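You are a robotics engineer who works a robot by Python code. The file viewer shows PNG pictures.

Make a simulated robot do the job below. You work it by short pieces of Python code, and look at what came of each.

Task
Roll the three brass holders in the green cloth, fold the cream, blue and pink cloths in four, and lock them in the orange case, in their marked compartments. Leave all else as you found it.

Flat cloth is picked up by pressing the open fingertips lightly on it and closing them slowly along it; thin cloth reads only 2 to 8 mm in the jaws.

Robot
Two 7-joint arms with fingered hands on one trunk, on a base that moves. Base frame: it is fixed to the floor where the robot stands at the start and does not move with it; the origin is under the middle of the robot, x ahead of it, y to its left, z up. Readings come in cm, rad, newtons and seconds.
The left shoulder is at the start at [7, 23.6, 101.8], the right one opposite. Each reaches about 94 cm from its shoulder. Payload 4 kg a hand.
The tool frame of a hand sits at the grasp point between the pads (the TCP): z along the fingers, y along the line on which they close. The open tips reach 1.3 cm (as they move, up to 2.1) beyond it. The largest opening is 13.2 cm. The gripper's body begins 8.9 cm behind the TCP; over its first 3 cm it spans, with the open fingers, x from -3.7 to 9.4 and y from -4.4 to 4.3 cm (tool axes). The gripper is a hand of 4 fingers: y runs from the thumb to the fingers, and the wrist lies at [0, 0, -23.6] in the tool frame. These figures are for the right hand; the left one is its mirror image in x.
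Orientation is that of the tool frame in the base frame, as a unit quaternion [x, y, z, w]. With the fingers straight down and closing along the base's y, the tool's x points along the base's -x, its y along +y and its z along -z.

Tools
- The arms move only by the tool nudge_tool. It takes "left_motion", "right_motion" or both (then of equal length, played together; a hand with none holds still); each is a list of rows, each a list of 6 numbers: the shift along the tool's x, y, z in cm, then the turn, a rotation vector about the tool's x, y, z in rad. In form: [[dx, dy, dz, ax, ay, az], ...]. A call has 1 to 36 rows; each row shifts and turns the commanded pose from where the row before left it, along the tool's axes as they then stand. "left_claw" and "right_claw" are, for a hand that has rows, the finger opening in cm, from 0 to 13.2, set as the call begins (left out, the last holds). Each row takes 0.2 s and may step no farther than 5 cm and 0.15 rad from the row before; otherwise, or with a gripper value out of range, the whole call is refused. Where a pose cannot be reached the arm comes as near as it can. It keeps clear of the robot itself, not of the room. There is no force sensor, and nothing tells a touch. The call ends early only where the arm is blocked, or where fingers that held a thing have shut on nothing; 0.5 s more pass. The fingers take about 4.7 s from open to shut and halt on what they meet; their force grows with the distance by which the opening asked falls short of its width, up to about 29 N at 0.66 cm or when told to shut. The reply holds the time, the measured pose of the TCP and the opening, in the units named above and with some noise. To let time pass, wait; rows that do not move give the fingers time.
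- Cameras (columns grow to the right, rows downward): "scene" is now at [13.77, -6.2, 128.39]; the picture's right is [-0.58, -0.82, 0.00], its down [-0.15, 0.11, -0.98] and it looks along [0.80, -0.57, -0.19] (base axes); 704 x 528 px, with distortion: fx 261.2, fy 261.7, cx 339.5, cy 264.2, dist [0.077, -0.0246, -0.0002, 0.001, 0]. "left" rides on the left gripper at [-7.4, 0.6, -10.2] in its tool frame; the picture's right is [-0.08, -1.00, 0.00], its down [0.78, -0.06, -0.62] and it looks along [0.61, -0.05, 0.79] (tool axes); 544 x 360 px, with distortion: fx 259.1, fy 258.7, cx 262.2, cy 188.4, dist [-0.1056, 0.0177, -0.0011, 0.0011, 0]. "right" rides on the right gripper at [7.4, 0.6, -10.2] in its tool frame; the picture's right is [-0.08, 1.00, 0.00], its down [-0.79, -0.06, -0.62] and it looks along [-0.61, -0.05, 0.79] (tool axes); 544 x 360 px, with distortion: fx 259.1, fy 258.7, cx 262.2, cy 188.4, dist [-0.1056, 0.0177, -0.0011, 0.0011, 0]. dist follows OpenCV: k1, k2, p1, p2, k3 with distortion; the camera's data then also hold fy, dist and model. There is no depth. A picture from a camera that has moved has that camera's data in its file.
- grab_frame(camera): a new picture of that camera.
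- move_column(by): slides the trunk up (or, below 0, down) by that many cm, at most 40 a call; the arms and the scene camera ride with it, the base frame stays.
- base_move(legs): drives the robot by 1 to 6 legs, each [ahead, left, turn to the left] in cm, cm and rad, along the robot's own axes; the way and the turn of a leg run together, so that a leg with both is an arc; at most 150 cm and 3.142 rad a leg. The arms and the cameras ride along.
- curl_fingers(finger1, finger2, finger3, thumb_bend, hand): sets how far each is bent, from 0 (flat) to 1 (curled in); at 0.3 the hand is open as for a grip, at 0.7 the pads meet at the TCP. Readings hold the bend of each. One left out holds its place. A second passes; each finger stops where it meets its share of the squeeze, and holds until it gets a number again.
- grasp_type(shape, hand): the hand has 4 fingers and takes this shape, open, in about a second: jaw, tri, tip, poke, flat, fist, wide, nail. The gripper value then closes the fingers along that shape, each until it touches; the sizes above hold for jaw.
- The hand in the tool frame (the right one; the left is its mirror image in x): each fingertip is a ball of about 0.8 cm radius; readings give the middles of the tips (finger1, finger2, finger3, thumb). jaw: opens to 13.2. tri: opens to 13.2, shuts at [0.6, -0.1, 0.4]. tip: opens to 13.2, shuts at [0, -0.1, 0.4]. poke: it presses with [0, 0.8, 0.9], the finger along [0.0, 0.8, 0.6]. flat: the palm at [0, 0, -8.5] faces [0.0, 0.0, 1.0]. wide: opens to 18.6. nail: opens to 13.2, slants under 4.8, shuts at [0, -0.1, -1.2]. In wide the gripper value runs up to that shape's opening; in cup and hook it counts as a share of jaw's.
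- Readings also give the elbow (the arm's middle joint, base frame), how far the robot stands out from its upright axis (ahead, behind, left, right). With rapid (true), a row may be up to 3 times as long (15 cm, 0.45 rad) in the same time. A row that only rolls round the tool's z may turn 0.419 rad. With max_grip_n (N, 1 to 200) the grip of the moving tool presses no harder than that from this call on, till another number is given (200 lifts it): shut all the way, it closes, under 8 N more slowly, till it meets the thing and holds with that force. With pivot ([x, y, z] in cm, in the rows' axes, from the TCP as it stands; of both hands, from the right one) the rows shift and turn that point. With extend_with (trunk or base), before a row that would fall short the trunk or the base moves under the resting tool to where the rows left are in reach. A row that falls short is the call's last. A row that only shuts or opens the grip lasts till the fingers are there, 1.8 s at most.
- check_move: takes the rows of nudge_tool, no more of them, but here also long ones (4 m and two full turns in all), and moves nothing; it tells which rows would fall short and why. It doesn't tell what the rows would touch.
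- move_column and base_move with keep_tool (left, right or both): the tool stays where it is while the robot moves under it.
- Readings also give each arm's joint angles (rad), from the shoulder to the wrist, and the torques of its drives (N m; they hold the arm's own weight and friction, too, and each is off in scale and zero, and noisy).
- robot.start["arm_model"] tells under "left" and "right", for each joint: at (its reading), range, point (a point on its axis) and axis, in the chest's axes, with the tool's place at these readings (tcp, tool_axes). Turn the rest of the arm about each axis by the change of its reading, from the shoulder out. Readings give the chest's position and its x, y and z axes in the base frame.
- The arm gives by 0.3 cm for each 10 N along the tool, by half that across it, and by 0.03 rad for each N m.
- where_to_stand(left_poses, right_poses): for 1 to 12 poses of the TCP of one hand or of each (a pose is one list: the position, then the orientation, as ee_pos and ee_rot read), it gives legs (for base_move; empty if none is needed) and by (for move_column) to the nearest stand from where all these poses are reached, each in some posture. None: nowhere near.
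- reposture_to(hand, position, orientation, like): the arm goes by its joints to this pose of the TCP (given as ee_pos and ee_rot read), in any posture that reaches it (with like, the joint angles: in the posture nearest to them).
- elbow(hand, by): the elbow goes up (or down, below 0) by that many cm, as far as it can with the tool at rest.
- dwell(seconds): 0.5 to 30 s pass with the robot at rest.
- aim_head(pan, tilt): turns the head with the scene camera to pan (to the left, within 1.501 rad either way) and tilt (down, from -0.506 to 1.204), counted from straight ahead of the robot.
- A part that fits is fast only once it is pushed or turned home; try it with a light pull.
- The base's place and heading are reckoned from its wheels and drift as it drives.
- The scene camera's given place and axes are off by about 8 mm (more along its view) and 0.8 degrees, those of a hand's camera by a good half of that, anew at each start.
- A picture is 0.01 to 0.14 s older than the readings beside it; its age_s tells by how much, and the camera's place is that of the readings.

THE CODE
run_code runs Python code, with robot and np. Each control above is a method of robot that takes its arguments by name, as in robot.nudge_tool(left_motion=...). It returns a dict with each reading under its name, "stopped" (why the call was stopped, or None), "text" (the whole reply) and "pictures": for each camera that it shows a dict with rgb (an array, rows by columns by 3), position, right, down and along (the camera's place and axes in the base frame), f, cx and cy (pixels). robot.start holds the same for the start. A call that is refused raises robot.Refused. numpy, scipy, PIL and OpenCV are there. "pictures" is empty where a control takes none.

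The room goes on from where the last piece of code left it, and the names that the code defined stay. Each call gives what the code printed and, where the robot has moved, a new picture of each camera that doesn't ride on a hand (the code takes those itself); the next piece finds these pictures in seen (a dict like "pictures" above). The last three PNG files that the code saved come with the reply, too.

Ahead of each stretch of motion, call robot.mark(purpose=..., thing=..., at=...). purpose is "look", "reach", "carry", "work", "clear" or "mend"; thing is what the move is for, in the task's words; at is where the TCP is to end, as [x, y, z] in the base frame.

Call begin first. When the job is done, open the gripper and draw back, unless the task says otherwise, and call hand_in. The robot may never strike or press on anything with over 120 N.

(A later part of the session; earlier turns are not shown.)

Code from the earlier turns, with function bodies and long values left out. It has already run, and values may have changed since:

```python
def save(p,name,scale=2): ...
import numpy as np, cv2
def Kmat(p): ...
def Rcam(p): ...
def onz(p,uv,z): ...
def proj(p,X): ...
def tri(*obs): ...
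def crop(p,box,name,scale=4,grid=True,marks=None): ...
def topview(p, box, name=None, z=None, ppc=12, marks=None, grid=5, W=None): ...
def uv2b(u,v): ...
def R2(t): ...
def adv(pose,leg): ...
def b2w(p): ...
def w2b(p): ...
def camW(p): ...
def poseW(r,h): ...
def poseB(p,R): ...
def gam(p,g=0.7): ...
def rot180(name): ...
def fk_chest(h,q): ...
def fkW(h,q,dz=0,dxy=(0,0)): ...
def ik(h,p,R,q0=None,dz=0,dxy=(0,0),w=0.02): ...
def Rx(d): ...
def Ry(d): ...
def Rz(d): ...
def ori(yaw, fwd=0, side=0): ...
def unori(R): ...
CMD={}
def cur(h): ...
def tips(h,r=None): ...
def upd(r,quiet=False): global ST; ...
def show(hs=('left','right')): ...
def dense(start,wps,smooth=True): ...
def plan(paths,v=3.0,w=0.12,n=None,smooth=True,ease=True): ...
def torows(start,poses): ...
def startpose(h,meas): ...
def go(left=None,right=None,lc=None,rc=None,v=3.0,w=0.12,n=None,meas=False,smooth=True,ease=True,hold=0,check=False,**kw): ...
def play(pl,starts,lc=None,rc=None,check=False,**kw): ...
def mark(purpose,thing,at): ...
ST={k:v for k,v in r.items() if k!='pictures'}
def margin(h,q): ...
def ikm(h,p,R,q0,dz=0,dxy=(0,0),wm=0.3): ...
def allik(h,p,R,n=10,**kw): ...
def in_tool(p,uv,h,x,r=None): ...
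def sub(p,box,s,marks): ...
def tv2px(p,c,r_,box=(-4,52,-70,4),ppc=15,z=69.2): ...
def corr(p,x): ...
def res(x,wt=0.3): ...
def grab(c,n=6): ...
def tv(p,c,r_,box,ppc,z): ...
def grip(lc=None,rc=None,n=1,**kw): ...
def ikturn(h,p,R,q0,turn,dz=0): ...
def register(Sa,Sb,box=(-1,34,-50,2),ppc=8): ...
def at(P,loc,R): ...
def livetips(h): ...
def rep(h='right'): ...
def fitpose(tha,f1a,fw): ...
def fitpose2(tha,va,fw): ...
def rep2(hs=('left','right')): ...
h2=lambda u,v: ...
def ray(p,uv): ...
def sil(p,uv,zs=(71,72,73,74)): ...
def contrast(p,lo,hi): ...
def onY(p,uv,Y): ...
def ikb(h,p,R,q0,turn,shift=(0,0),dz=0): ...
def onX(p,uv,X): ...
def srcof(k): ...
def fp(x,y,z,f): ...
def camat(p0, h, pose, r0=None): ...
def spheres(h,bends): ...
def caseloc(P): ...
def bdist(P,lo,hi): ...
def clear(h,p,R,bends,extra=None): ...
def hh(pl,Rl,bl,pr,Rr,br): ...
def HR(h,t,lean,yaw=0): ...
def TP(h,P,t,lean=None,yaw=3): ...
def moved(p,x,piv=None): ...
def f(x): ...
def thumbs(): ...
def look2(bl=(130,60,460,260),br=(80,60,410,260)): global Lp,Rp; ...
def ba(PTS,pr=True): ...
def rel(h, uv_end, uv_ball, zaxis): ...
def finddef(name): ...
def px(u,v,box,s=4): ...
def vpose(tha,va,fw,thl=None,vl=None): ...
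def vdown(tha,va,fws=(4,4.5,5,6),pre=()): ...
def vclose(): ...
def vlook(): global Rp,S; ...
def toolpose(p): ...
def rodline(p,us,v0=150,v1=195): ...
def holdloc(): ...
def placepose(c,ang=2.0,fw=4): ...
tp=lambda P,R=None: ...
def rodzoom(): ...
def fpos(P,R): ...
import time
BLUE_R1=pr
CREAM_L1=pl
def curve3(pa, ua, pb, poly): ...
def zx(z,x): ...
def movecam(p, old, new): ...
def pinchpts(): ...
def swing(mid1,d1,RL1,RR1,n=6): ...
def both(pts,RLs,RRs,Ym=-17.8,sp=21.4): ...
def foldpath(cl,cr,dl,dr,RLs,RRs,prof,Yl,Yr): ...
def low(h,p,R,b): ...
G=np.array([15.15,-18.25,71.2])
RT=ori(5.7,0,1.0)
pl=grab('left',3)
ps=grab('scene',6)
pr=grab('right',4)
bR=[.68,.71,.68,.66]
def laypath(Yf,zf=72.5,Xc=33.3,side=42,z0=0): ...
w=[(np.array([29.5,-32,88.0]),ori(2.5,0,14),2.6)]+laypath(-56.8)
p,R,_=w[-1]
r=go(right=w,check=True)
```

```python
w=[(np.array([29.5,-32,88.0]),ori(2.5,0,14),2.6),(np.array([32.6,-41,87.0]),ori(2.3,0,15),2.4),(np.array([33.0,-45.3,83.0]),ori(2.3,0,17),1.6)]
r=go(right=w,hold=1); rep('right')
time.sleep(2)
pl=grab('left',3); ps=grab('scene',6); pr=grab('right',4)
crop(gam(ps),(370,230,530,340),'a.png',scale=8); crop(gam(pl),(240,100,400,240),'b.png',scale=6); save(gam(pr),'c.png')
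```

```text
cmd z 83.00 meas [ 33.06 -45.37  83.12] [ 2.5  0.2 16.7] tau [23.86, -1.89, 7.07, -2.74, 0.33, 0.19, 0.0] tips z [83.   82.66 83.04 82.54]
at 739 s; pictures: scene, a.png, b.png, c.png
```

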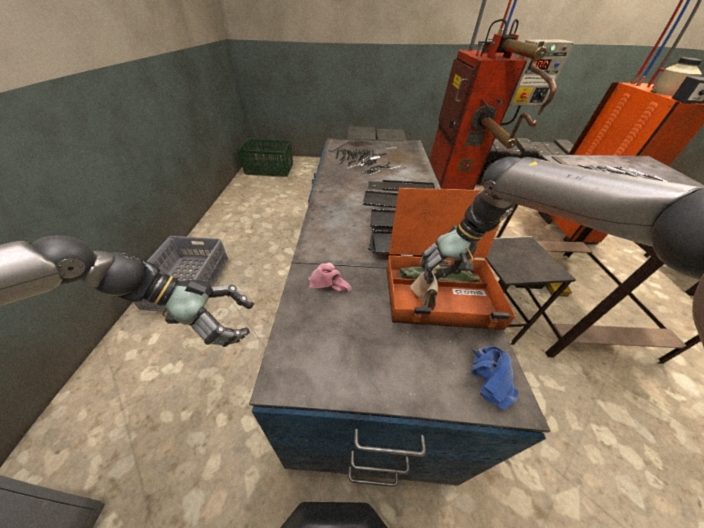

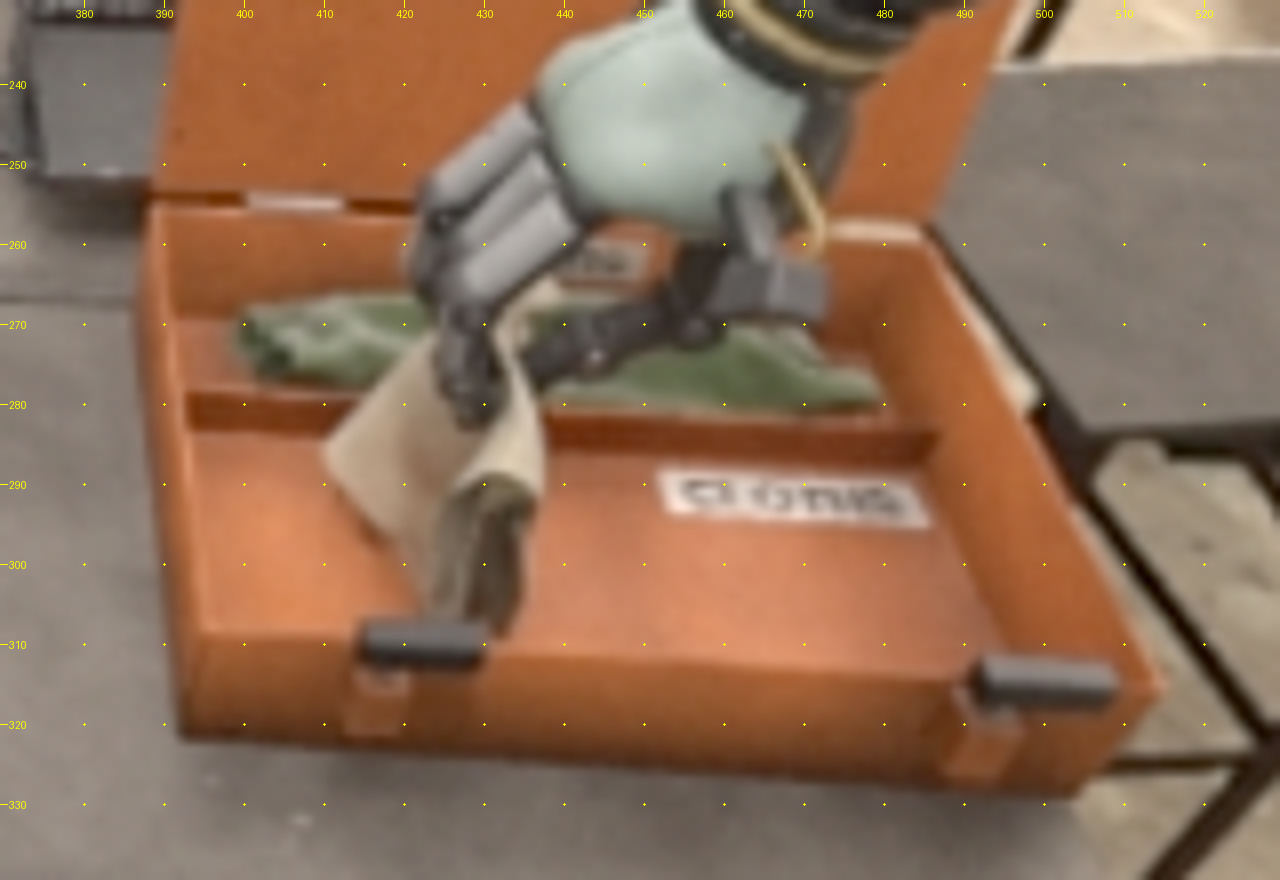

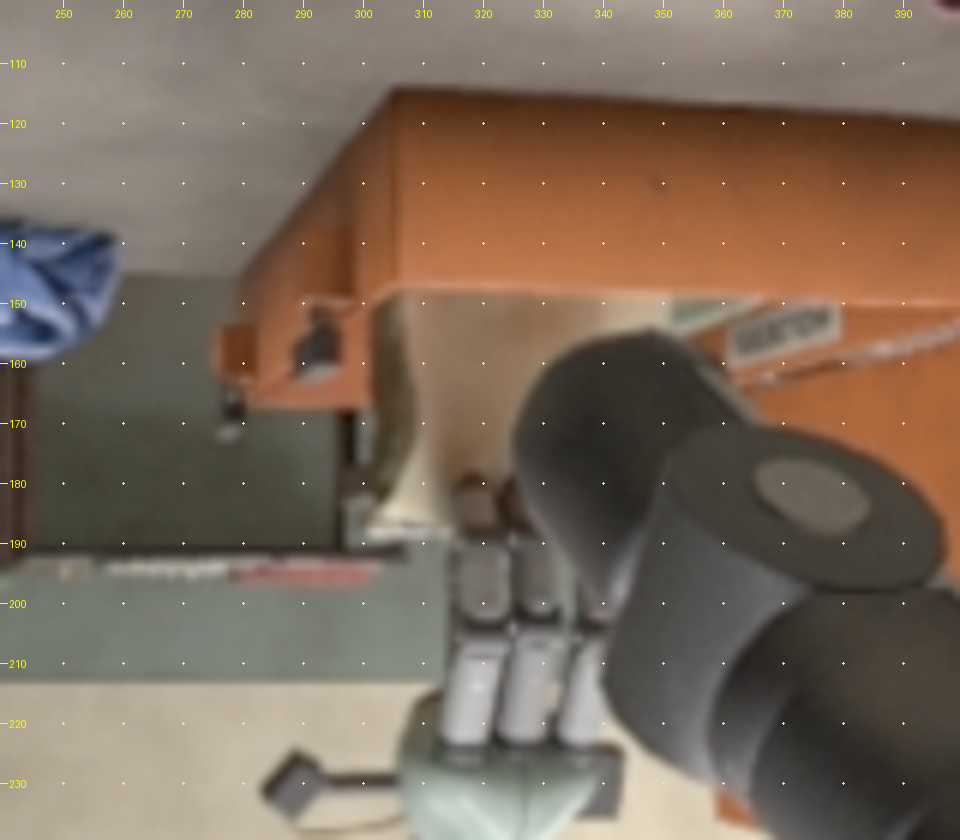

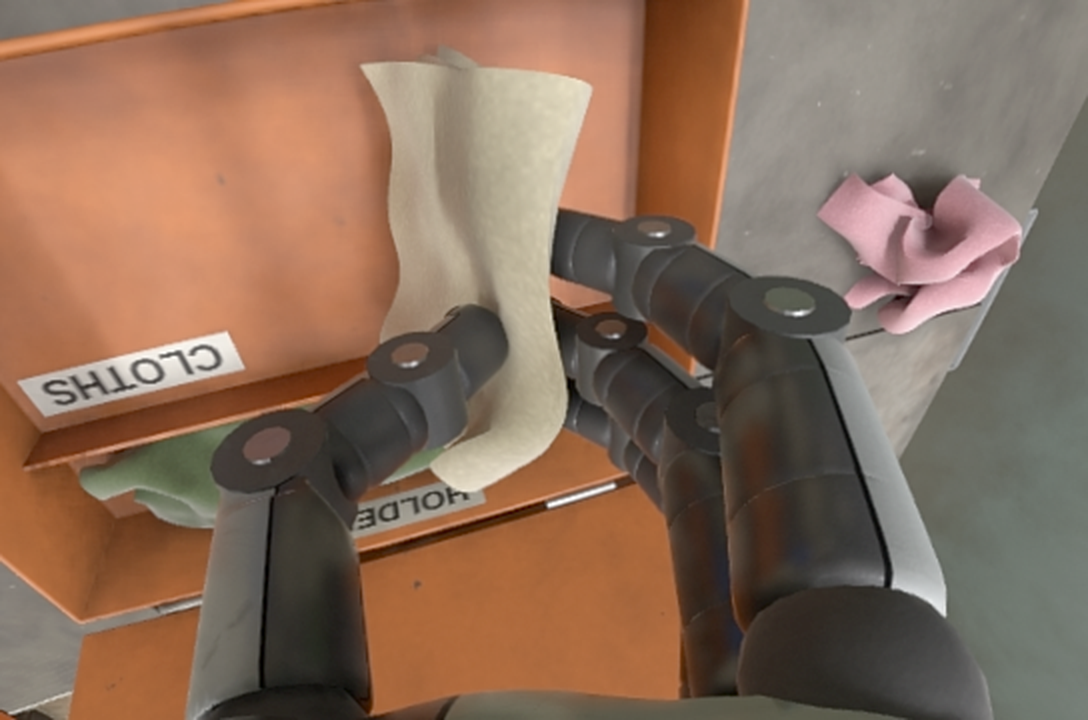

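```python
for z in (73.5,74.5,75.5): print(z,onz(ps,(410,286),z),onz(pr,(219,24),z),onz(pr,(180,32),z),onz(ps,(432,309),z))
print('div',onz(ps,(393,278.5),73),onz(ps,(486.5,283.3),73),'front',onz(ps,(395,308.5),76.6),onz(ps,(514.5,315.3),76.6))
print('divR by right',onz(pr,(11.5,234),73), 'wall', onz(pr,(100,5.5),76.6))
```

```text
73.5 [ 36.71 -41.62  73.5 ] [ 27.49 -45.35  73.5 ] [ 27.74 -47.96  73.5 ] [ 28.18 -46.94  73.5 ]
74.5 [ 35.79 -41.32  74.5 ] [ 27.41 -45.5   74.5 ] [ 27.64 -47.97  74.5 ] [ 27.39 -46.56  74.5 ]
75.5 [ 34.86 -41.02  75.5 ] [ 27.33 -45.64  75.5 ] [ 27.55 -47.98  75.5 ] [ 26.6  -46.17  75.5 ]
div [ 40.02 -36.57  73.  ] [ 40.68 -66.21  73.  ] front [ 24.91 -35.53  76.6 ] [ 25.81 -67.25  76.6 ]
divR by right [ 41.65 -66.77  73.  ] wall [ 25.78 -51.69  76.6 ]
at 739 s; pictures: none, as the robot has not moved
```

```python
w=[(np.array([33.0,-46.3,80.2]),ori(2.3,0,21),1.3),(np.array([33.1,-50.0,78.1]),ori(2.3,0,27),1.0),(np.array([33.2,-53.8,75.2]),ori(2.3,0,33),1.0),(np.array([33.3,-56.9,73.0]),ori(2.3,0,38),0.8)]
p,R,_=w[-1]; print(clear('right',p,R,bR),low('right',p,R,bR))
r=go(right=w,check=True)
if 'every row' in r['text']:
    r=go(right=w,hold=1); rep('right')
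    ps=grab('scene',6); pr=grab('right',4)
    crop(gam(ps),(370,230,530,340),'a.png',scale=8); save(gam(pr),'c.png')
```

```text
{'div': (4.4, 'f3.2'), 'back': (10.1, 'block'), 'lw': (18.6, 'f1.1'), 'rw': (1.4, 'palm'), 'front': (3.3, 'cam'), 'lid': (9.0, 'f1.1')} (71.04, 'f4.2')
18 rows: every row is in reach
right fingertips at the last pose, as now bent (base frame): [[104.2, -31.0, 73.4], [105.4, -29.0, 72.9], [105.9, -26.8, 73.5], [107.0, -29.6, 72.2]]
cmd z 73.00 meas [ 33.26 -56.95  73.12] [ 2.2 -0.1 37.9] tau [23.23, 2.49, 2.46, -5.06, 0.39, 0.46, -0.13] tips z [73.44 72.89 73.48 72.15]
at 744 s; pictures: scene, a.png, c.png
```

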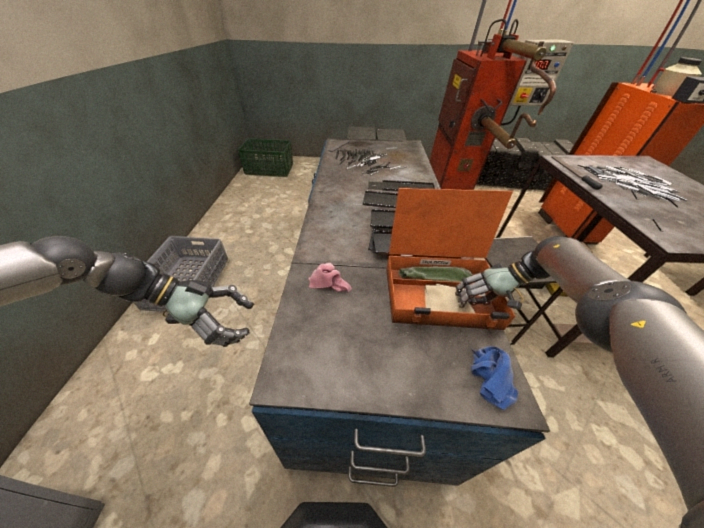

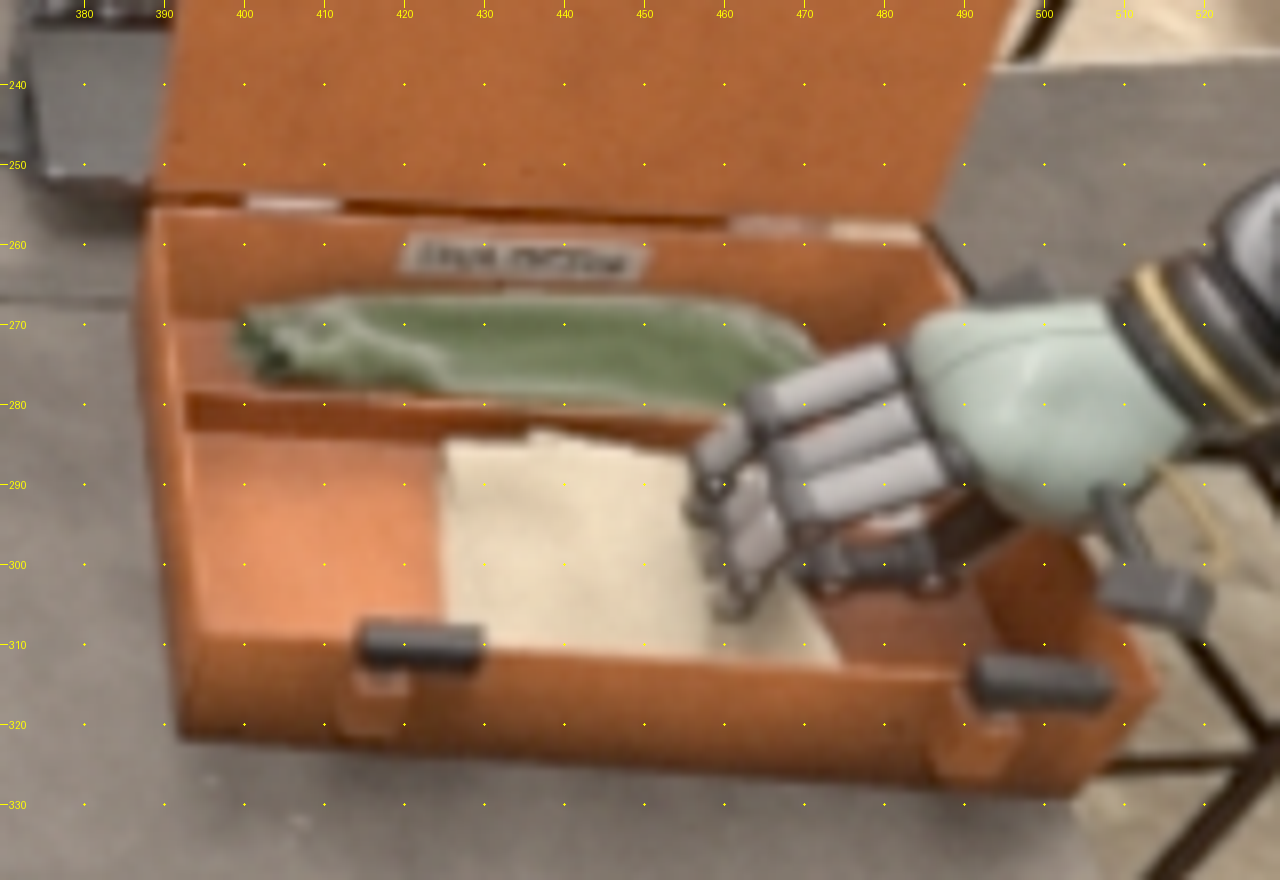

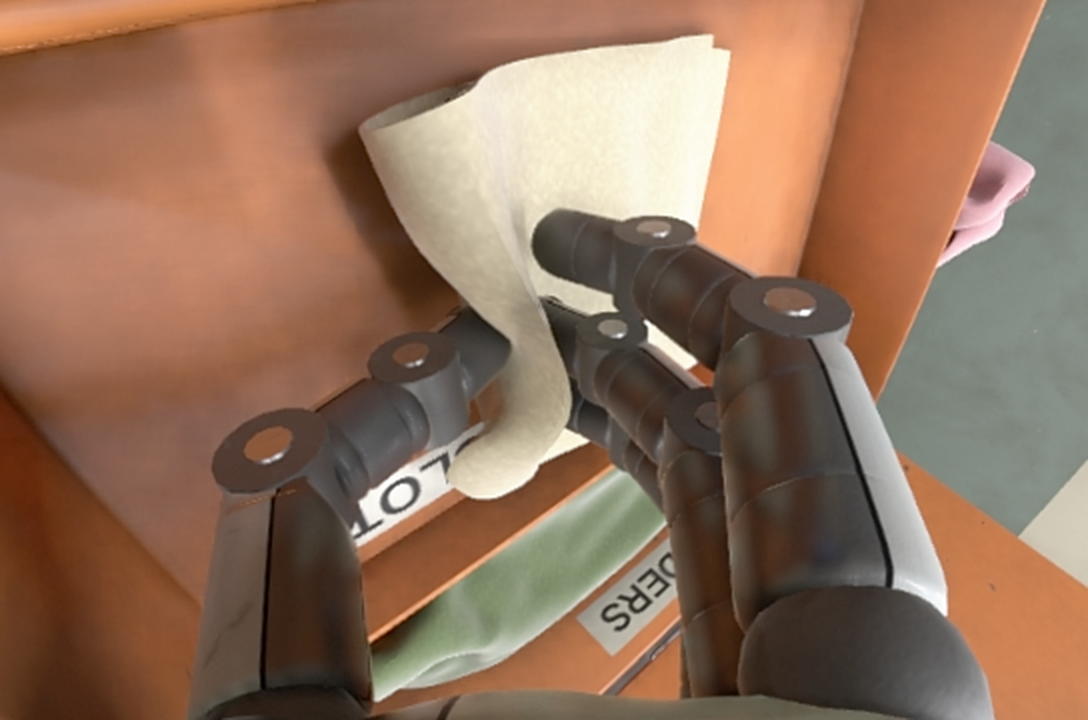

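```python
mark('clear','cream cloth',(31,-56,84))
upd(robot.curl_fingers(finger1=0.48,finger2=0.48,finger3=0.48,thumb_bend=0.66,hand='right'))
p=CMD['right'][0]
w=[(p+[0,-1.4,0.5],ori(2.3,0,34),0.7),(p+[0,-2.7,2.4],ori(2.3,0,26),0.9),(p+[0,-2.7,6.0],ori(2.3,0,18),1.5),(np.array([30.5,-55.5,84]),ori(2.3,0,4),2.2)]
for q,R,v in w: print(clear('right',q,R,[.48,.48,.48,.66]))
r=go(right=w,check=True)
if 'every row' in r['text']:
    r=go(right=w); rep('right')
    ps=grab('scene',6); pr=grab('right',6)
    crop(gam(ps),(370,230,530,340),'a.png',scale=8); save(gam(pr),'c.png'); topview(gam(pr),(23,44,-68,-42),'b.png',ppc=40,z=71,grid=2)
```

```text
{'div': (5.1, 'f3.2'), 'back': (10.7, 'block'), 'lw': (17.5, 'f1.2'), 'rw': (1.0, 'f4.0'), 'front': (4.1, 'f1.2'), 'lid': (9.0, 'f1.2')}
{'div': (5.8, 'f3.2'), 'back': (11.4, 'f3.2'), 'lw': (18.4, 'f1.1'), 'rw': (0.8, 'f4.0'), 'front': (4.2, 'f1.2'), 'lid': (9.0, 'f4.1')}
{'div': (7.9, 'f3.2'), 'back': (11.8, 'f3.2'), 'lw': (18.5, 'f1.2'), 'rw': (3.9, 'f4.1'), 'front': (5.1, 'f1.2'), 'lid': (12.1, 'block')}
{'div': (12.6, 'f3.2'), 'back': (15.6, 'f3.2'), 'lw': (15.7, 'f1.2'), 'rw': (11.0, 'f4.1'), 'front': (6.7, 'f1.2'), 'lid': (15.8, 'block')}
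12 rows: every row is in reach
right fingertips at the last pose, as now bent (base frame): [[100.0, -32.3, 83.7], [102.1, -30.7, 83.7], [101.6, -28.0, 83.8], [105.1, -31.9, 83.7]]
cmd z 84.00 meas [ 30.57 -55.47  84.17] [2.5 0.1 4. ] tau [21.82, -2.69, 6.31, -2.49, 0.12, 0.17, -0.15] tips z [83.95 83.99 84.02 83.68]
at 749 s; pictures: scene, a.png, c.png, b.png
```

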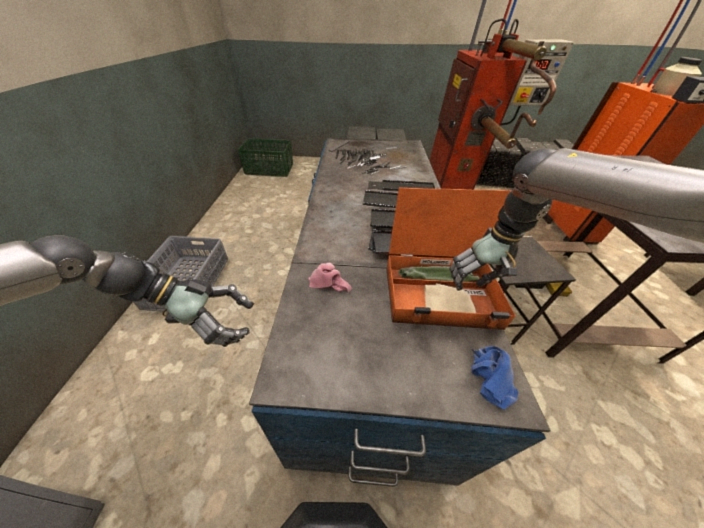

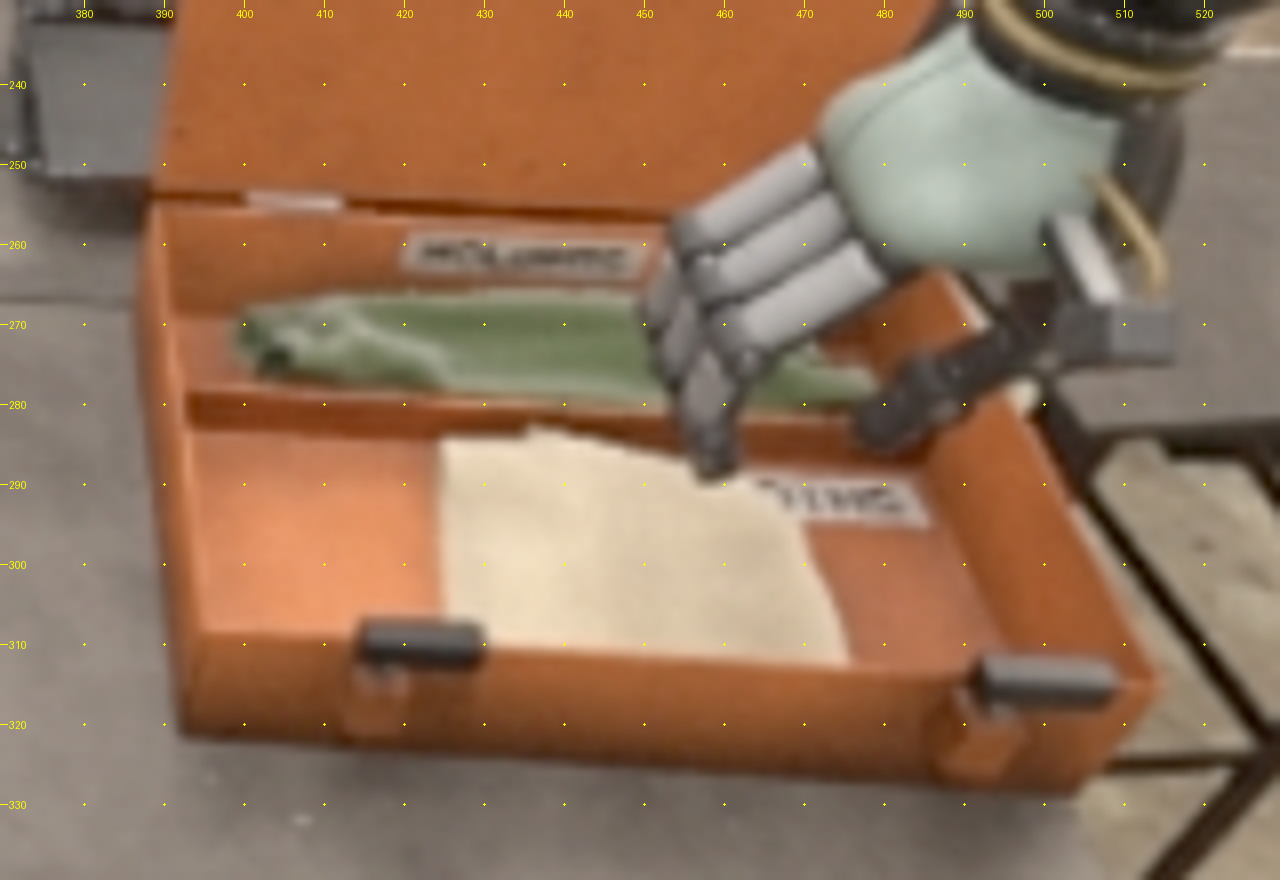

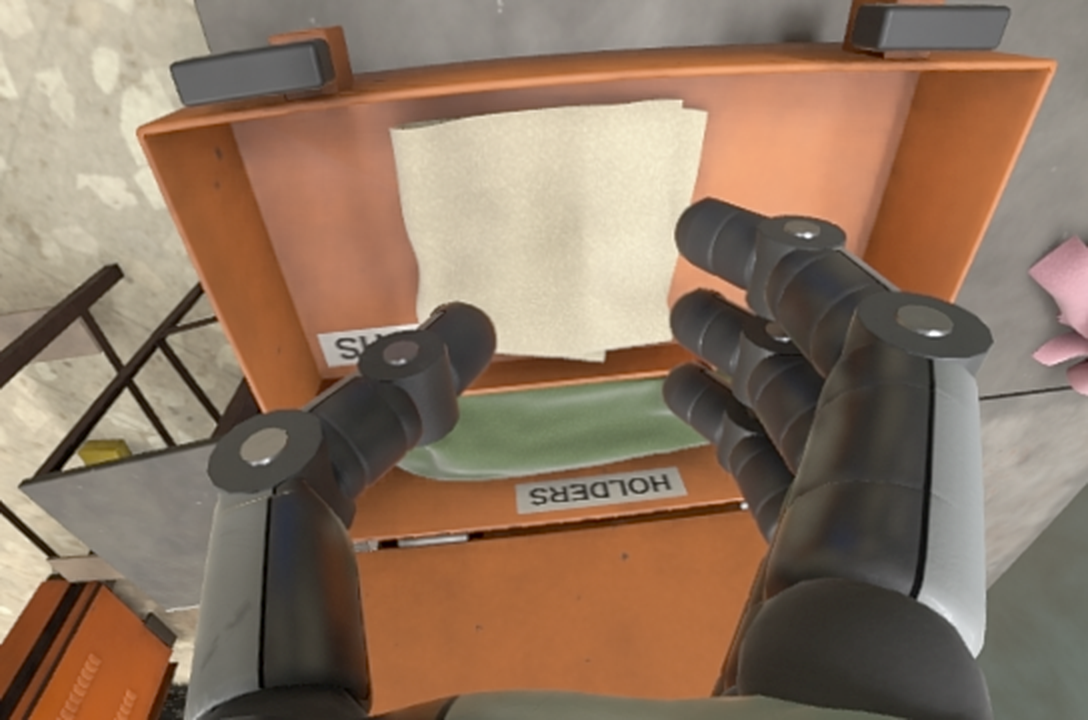

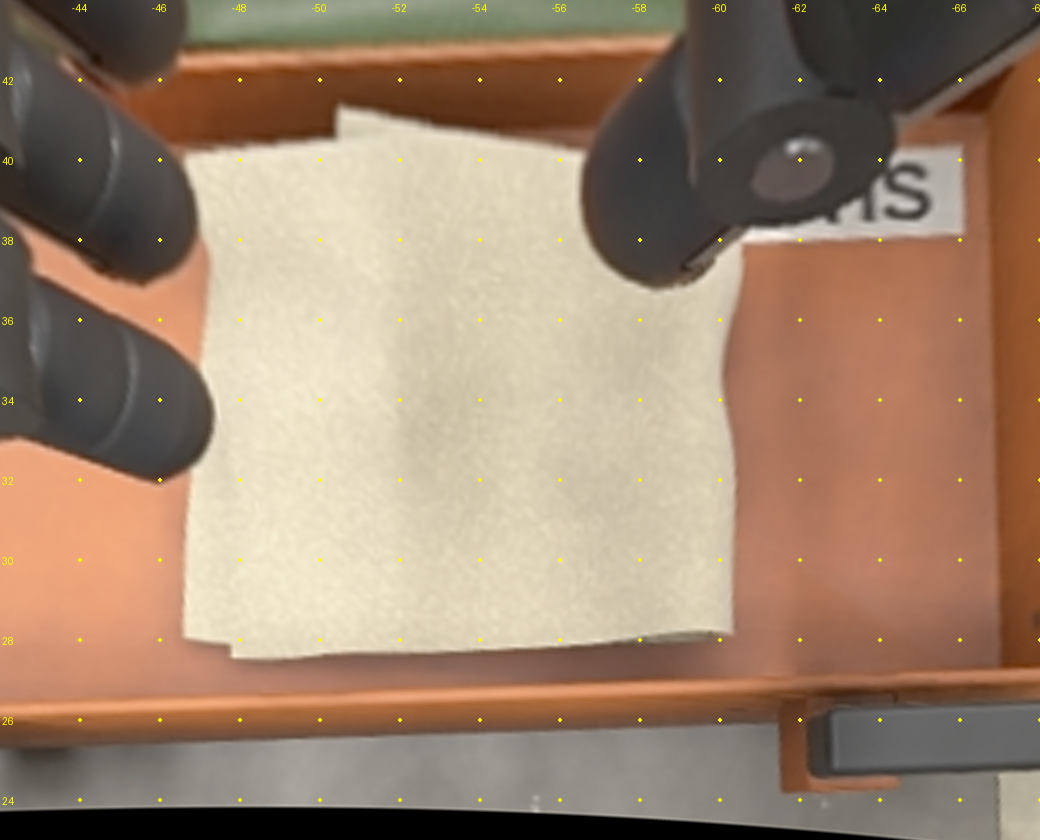

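```python
ps=grab('scene',16); pl=grab('left',8)
crop(gam(BLUE_R1,0.8),(150,35,315,160),'a.png',scale=7)
crop(gam(CREAM_L1,0.8),(195,160,310,230),'b.png',scale=10)
crop(gam(ps,0.7),(460,338,530,418),'c.png',scale=13)
```

```text
at 749 s; pictures: a.png, b.png, c.png
```

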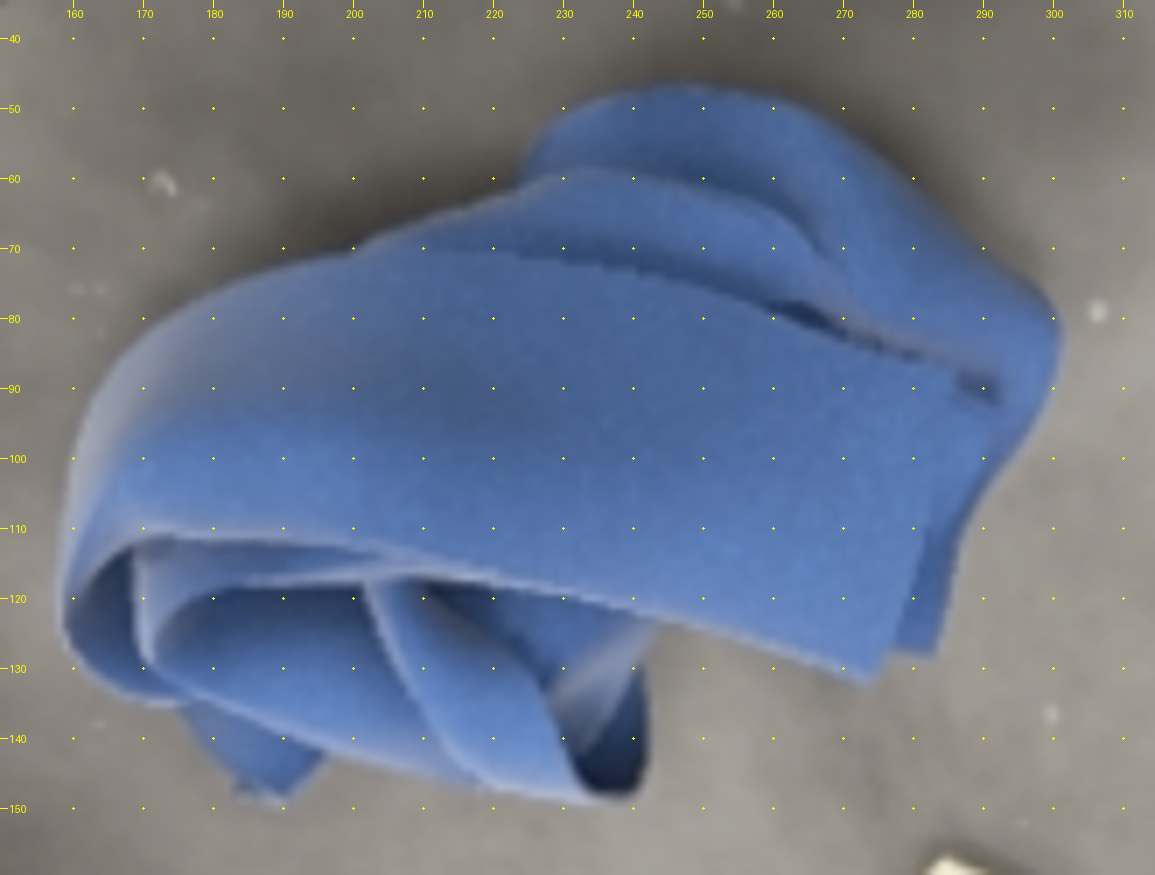

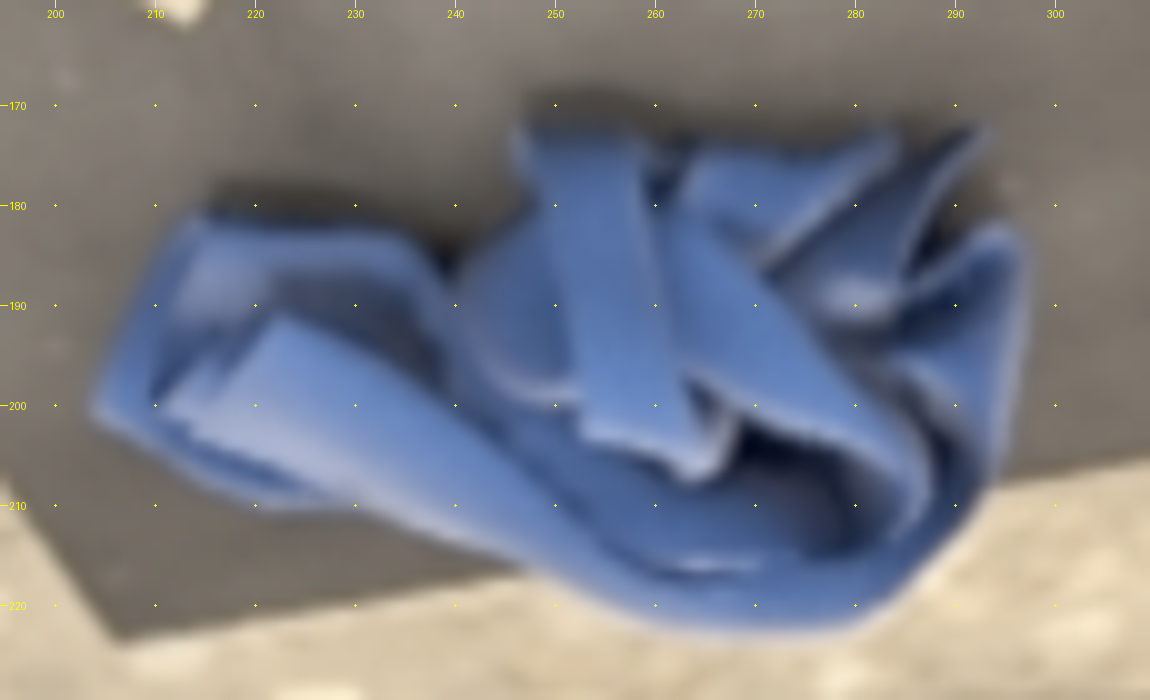

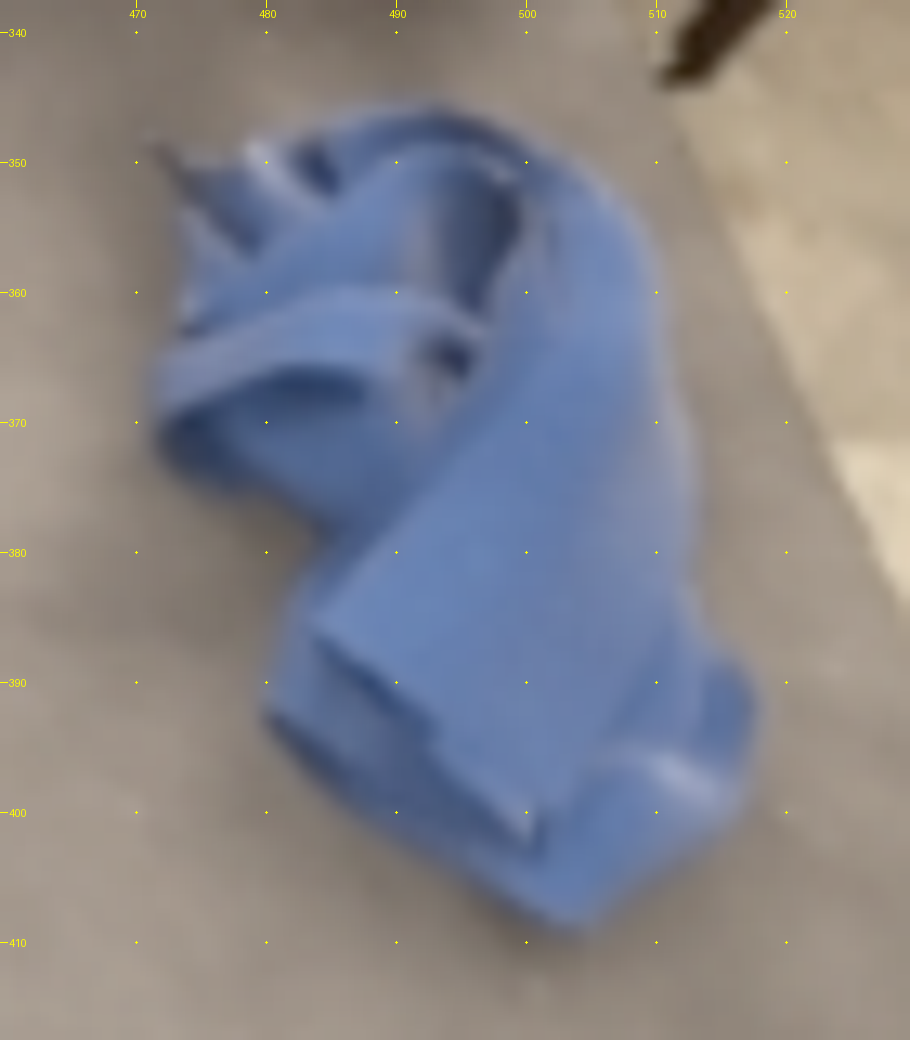

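```python
a=BLUE_R1; b=CREAM_L1
print('top corner',tri((a,(274,132.5)),(b,(222.5,190.5)),(ps,(483,386))))
print('lower corner',tri((a,(283.5,128.3)),(b,(214,181)),(ps,(479.5,392.5))))
print('hem end',tri((a,(290,97)),(b,(211,200)),(ps,(501,402))))
for u in [(260,127.5),(245,123),(225,118),(190,111)]:
    print('hem',curve3(a,u,b,[(222.5,190.5),(232,195),(245,204),(256,214),(265,218)]),curve3(a,u,ps,[(483,386),(490,376),(497,367),(500,358)]))
print('far corner',tri((a,(190,150)),(b,(284,172))),tri((a,(183,148)),(b,(293,172)),(ps,(470.5,348))))
```

```text
top corner (array([  7.61, -54.9 ,  72.69]), [2.2, 0.9, 0.5])
lower corner (array([  6.63, -54.3 ,  71.2 ]), [2.7, 1.7, 0.2])
hem end (array([  4.94, -57.79,  71.99]), [4.6, 1.1, 2.1])
hem (array([  8.89, -56.12,  73.23]), 0.2) (array([  8.89, -56.12,  73.23]), 0.1)
hem (array([  9.97, -57.26,  73.8 ]), 0.1) (array([ 10.01, -57.17,  73.57]), 0.1)
hem (array([ 11.26, -58.68,  74.77]), 0.2) (array([ 11.39, -58.52,  74.3 ]), 0.1)
hem (array([ 13.6 , -60.53,  75.5 ]), 6.7) (array([ 14.02, -60.25,  74.46]), 0.2)
far corner (array([ 17.09, -55.27,  71.21]), [3.8, 2.9]) (array([ 18.13, -55.71,  70.95]), [1.4, 0.7, 0.2])
at 749 s; pictures: none, as the robot has not moved
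```

```python
RB=ori(180,0,-45); TH=np.array([0,-1.6,0.4])
pre=at((7.9,-50.5,73.6),TH,RB); fin=at((7.9,-56.4,71.8),TH,RB)
w=[((11,-22,86),ori(135,3,-45)),(pre+[0,5,4],ori(175,0,-45)),(pre,RB,1.5)]
print(pre,fin,hh(pre,RB,[.5,.5,.5,.66],*cur('right'),[.48,.48,.48,.66]))
r=go(left=w+[(fin,RB)],check=True)
print(ST['right_elbow'] if 'right_elbow' in ST else [k for k in ST if 'elbow' in k])
```

```text
[  7.9  -51.35  75.01] [  7.9  -57.25  73.21] 14.9
24 rows: every row is in reach
left fingertips at the last pose, as now bent (base frame): [[98.1, -56.0, 75.5], [99.0, -53.9, 75.6], [99.9, -51.8, 75.6], [93.9, -51.6, 70.1]]
[99.2, -60.3, 121.8]
at 749 s; pictures: scene
```

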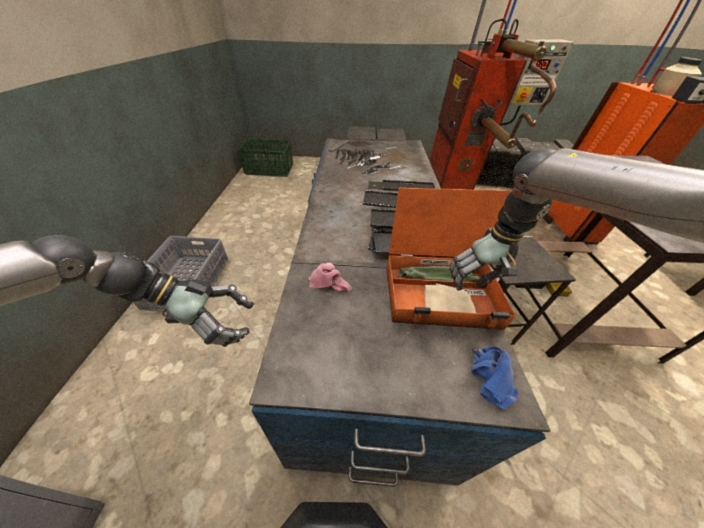

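```python
pre=np.array([7.9,-51.3,74.2])
w=[((11,-22,85),ori(135,3,-45)),(pre+[0,6,3.5],ori(175,0,-45)),(pre,RB,1.5)]
mark('reach','blue cloth',(7.9,-56.3,73.3))
r=go(left=w,v=3.4,lc=3.0); show(['left'])
pl=grab('left',8); ps=grab('scene',8)
T=np.array([7.61,-54.9,72.69])
crop(gam(pl,0.8),(150,70,420,280),'a.png',scale=4.5,marks=proj(pl,[T,(6.63,-54.3,71.2)])); crop(gam(ps),(430,330,540,430),'b.png',scale=9)
```

```text
left [  7.89 -51.43  74.3 ] [179.9  -0.1 -44.9] w 2.94 q [1.166, -0.051, -1.674, 1.363, -0.641, -0.106, 1.134] tau [18.72, -3.84, 9.69, 2.63, 1.66, 0.31, 0.01]
   tips [[5.59, -53.36, 75.55], [7.94, -53.36, 75.52], [10.18, -53.42, 75.56], [7.88, -49.96, 72.25]] bend [0.61, 0.61, 0.61, 0.61]
t 753.0 chest z 115.87
at 753 s; pictures: scene, a.png, b.png
```

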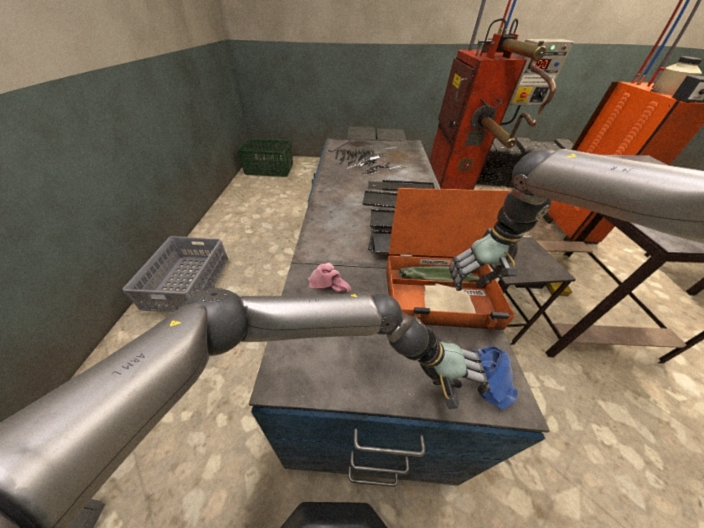

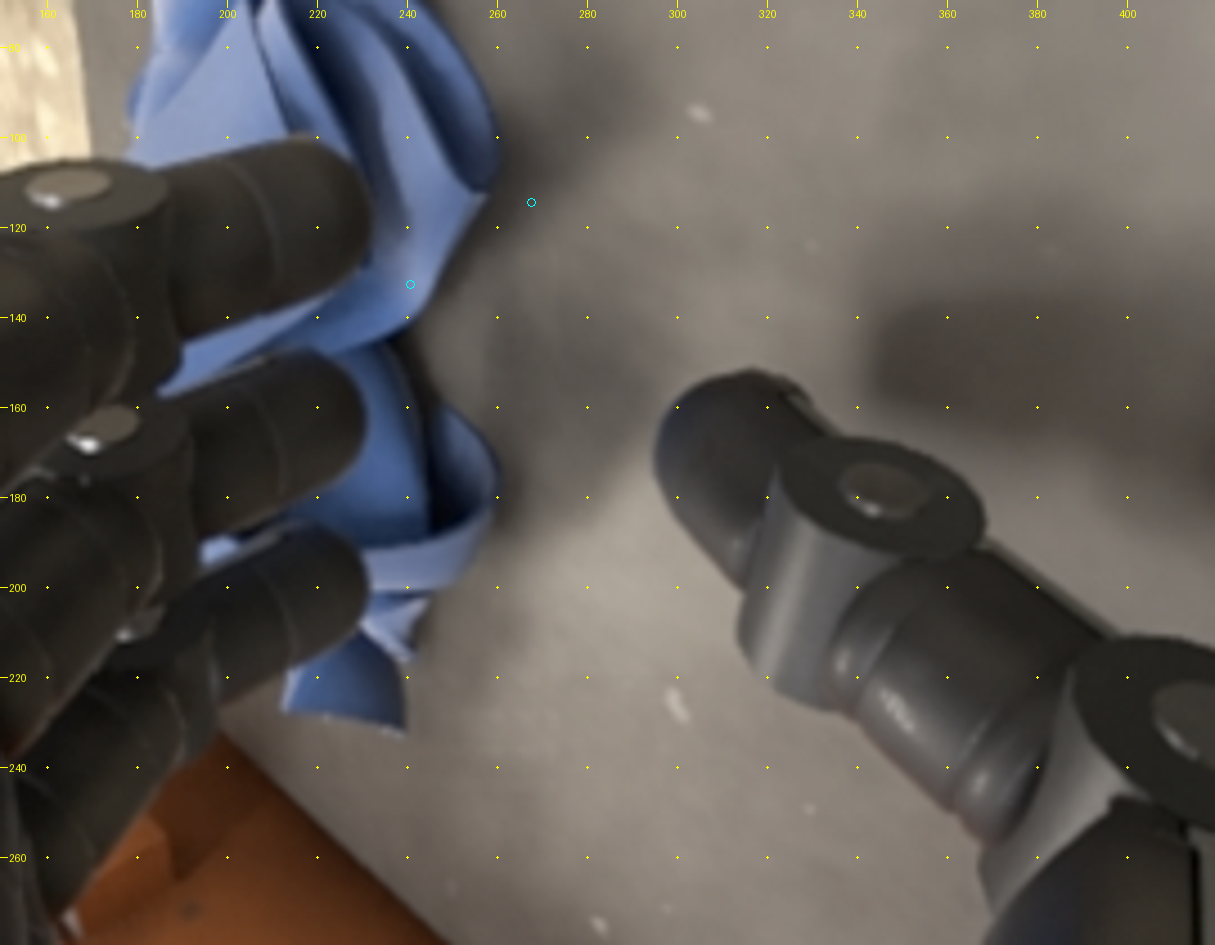

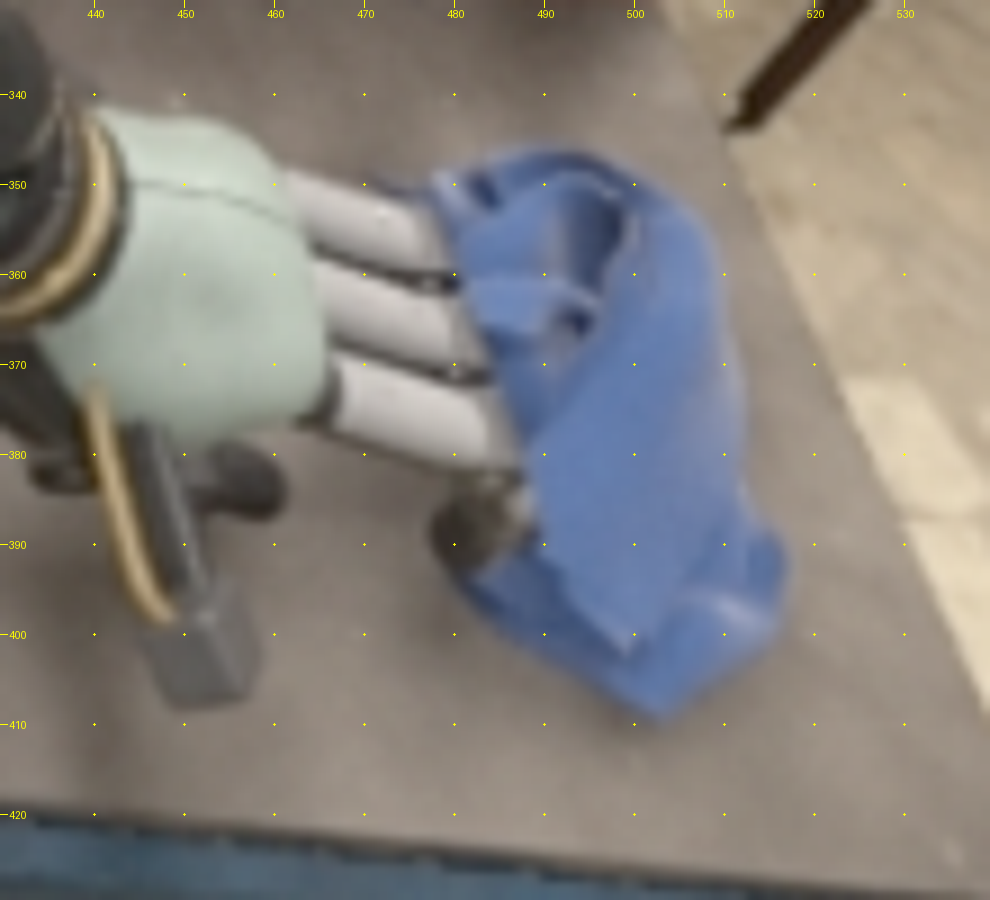

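```python
G=np.array([7.8,-57.0,73.95])
r=go(left=[(np.array([7.8,-53.5,73.85]),RB),(G,RB)],v=0.7); show(['left'])
pl=grab('left',6); ps=grab('scene',6)
crop(gam(pl,0.8),(150,50,420,260),'a.png',scale=4.5); crop(gam(ps),(430,330,540,430),'b.png',scale=9)
```

```text
left [  7.84 -57.    73.97] [179.9  -0.1 -44.9] w 2.94 q [1.162, -0.223, -1.691, 1.166, -0.63, -0.073, 1.134] tau [18.15, -5.07, 9.26, 2.33, 1.56, 0.38, 0.02]
   tips [[5.54, -58.94, 75.22], [7.89, -58.94, 75.19], [10.13, -59.0, 75.23], [7.82, -55.54, 71.92]] bend [0.61, 0.61, 0.61, 0.61]
t 756.0 chest z 115.76
at 756 s; pictures: scene, a.png, b.png
```

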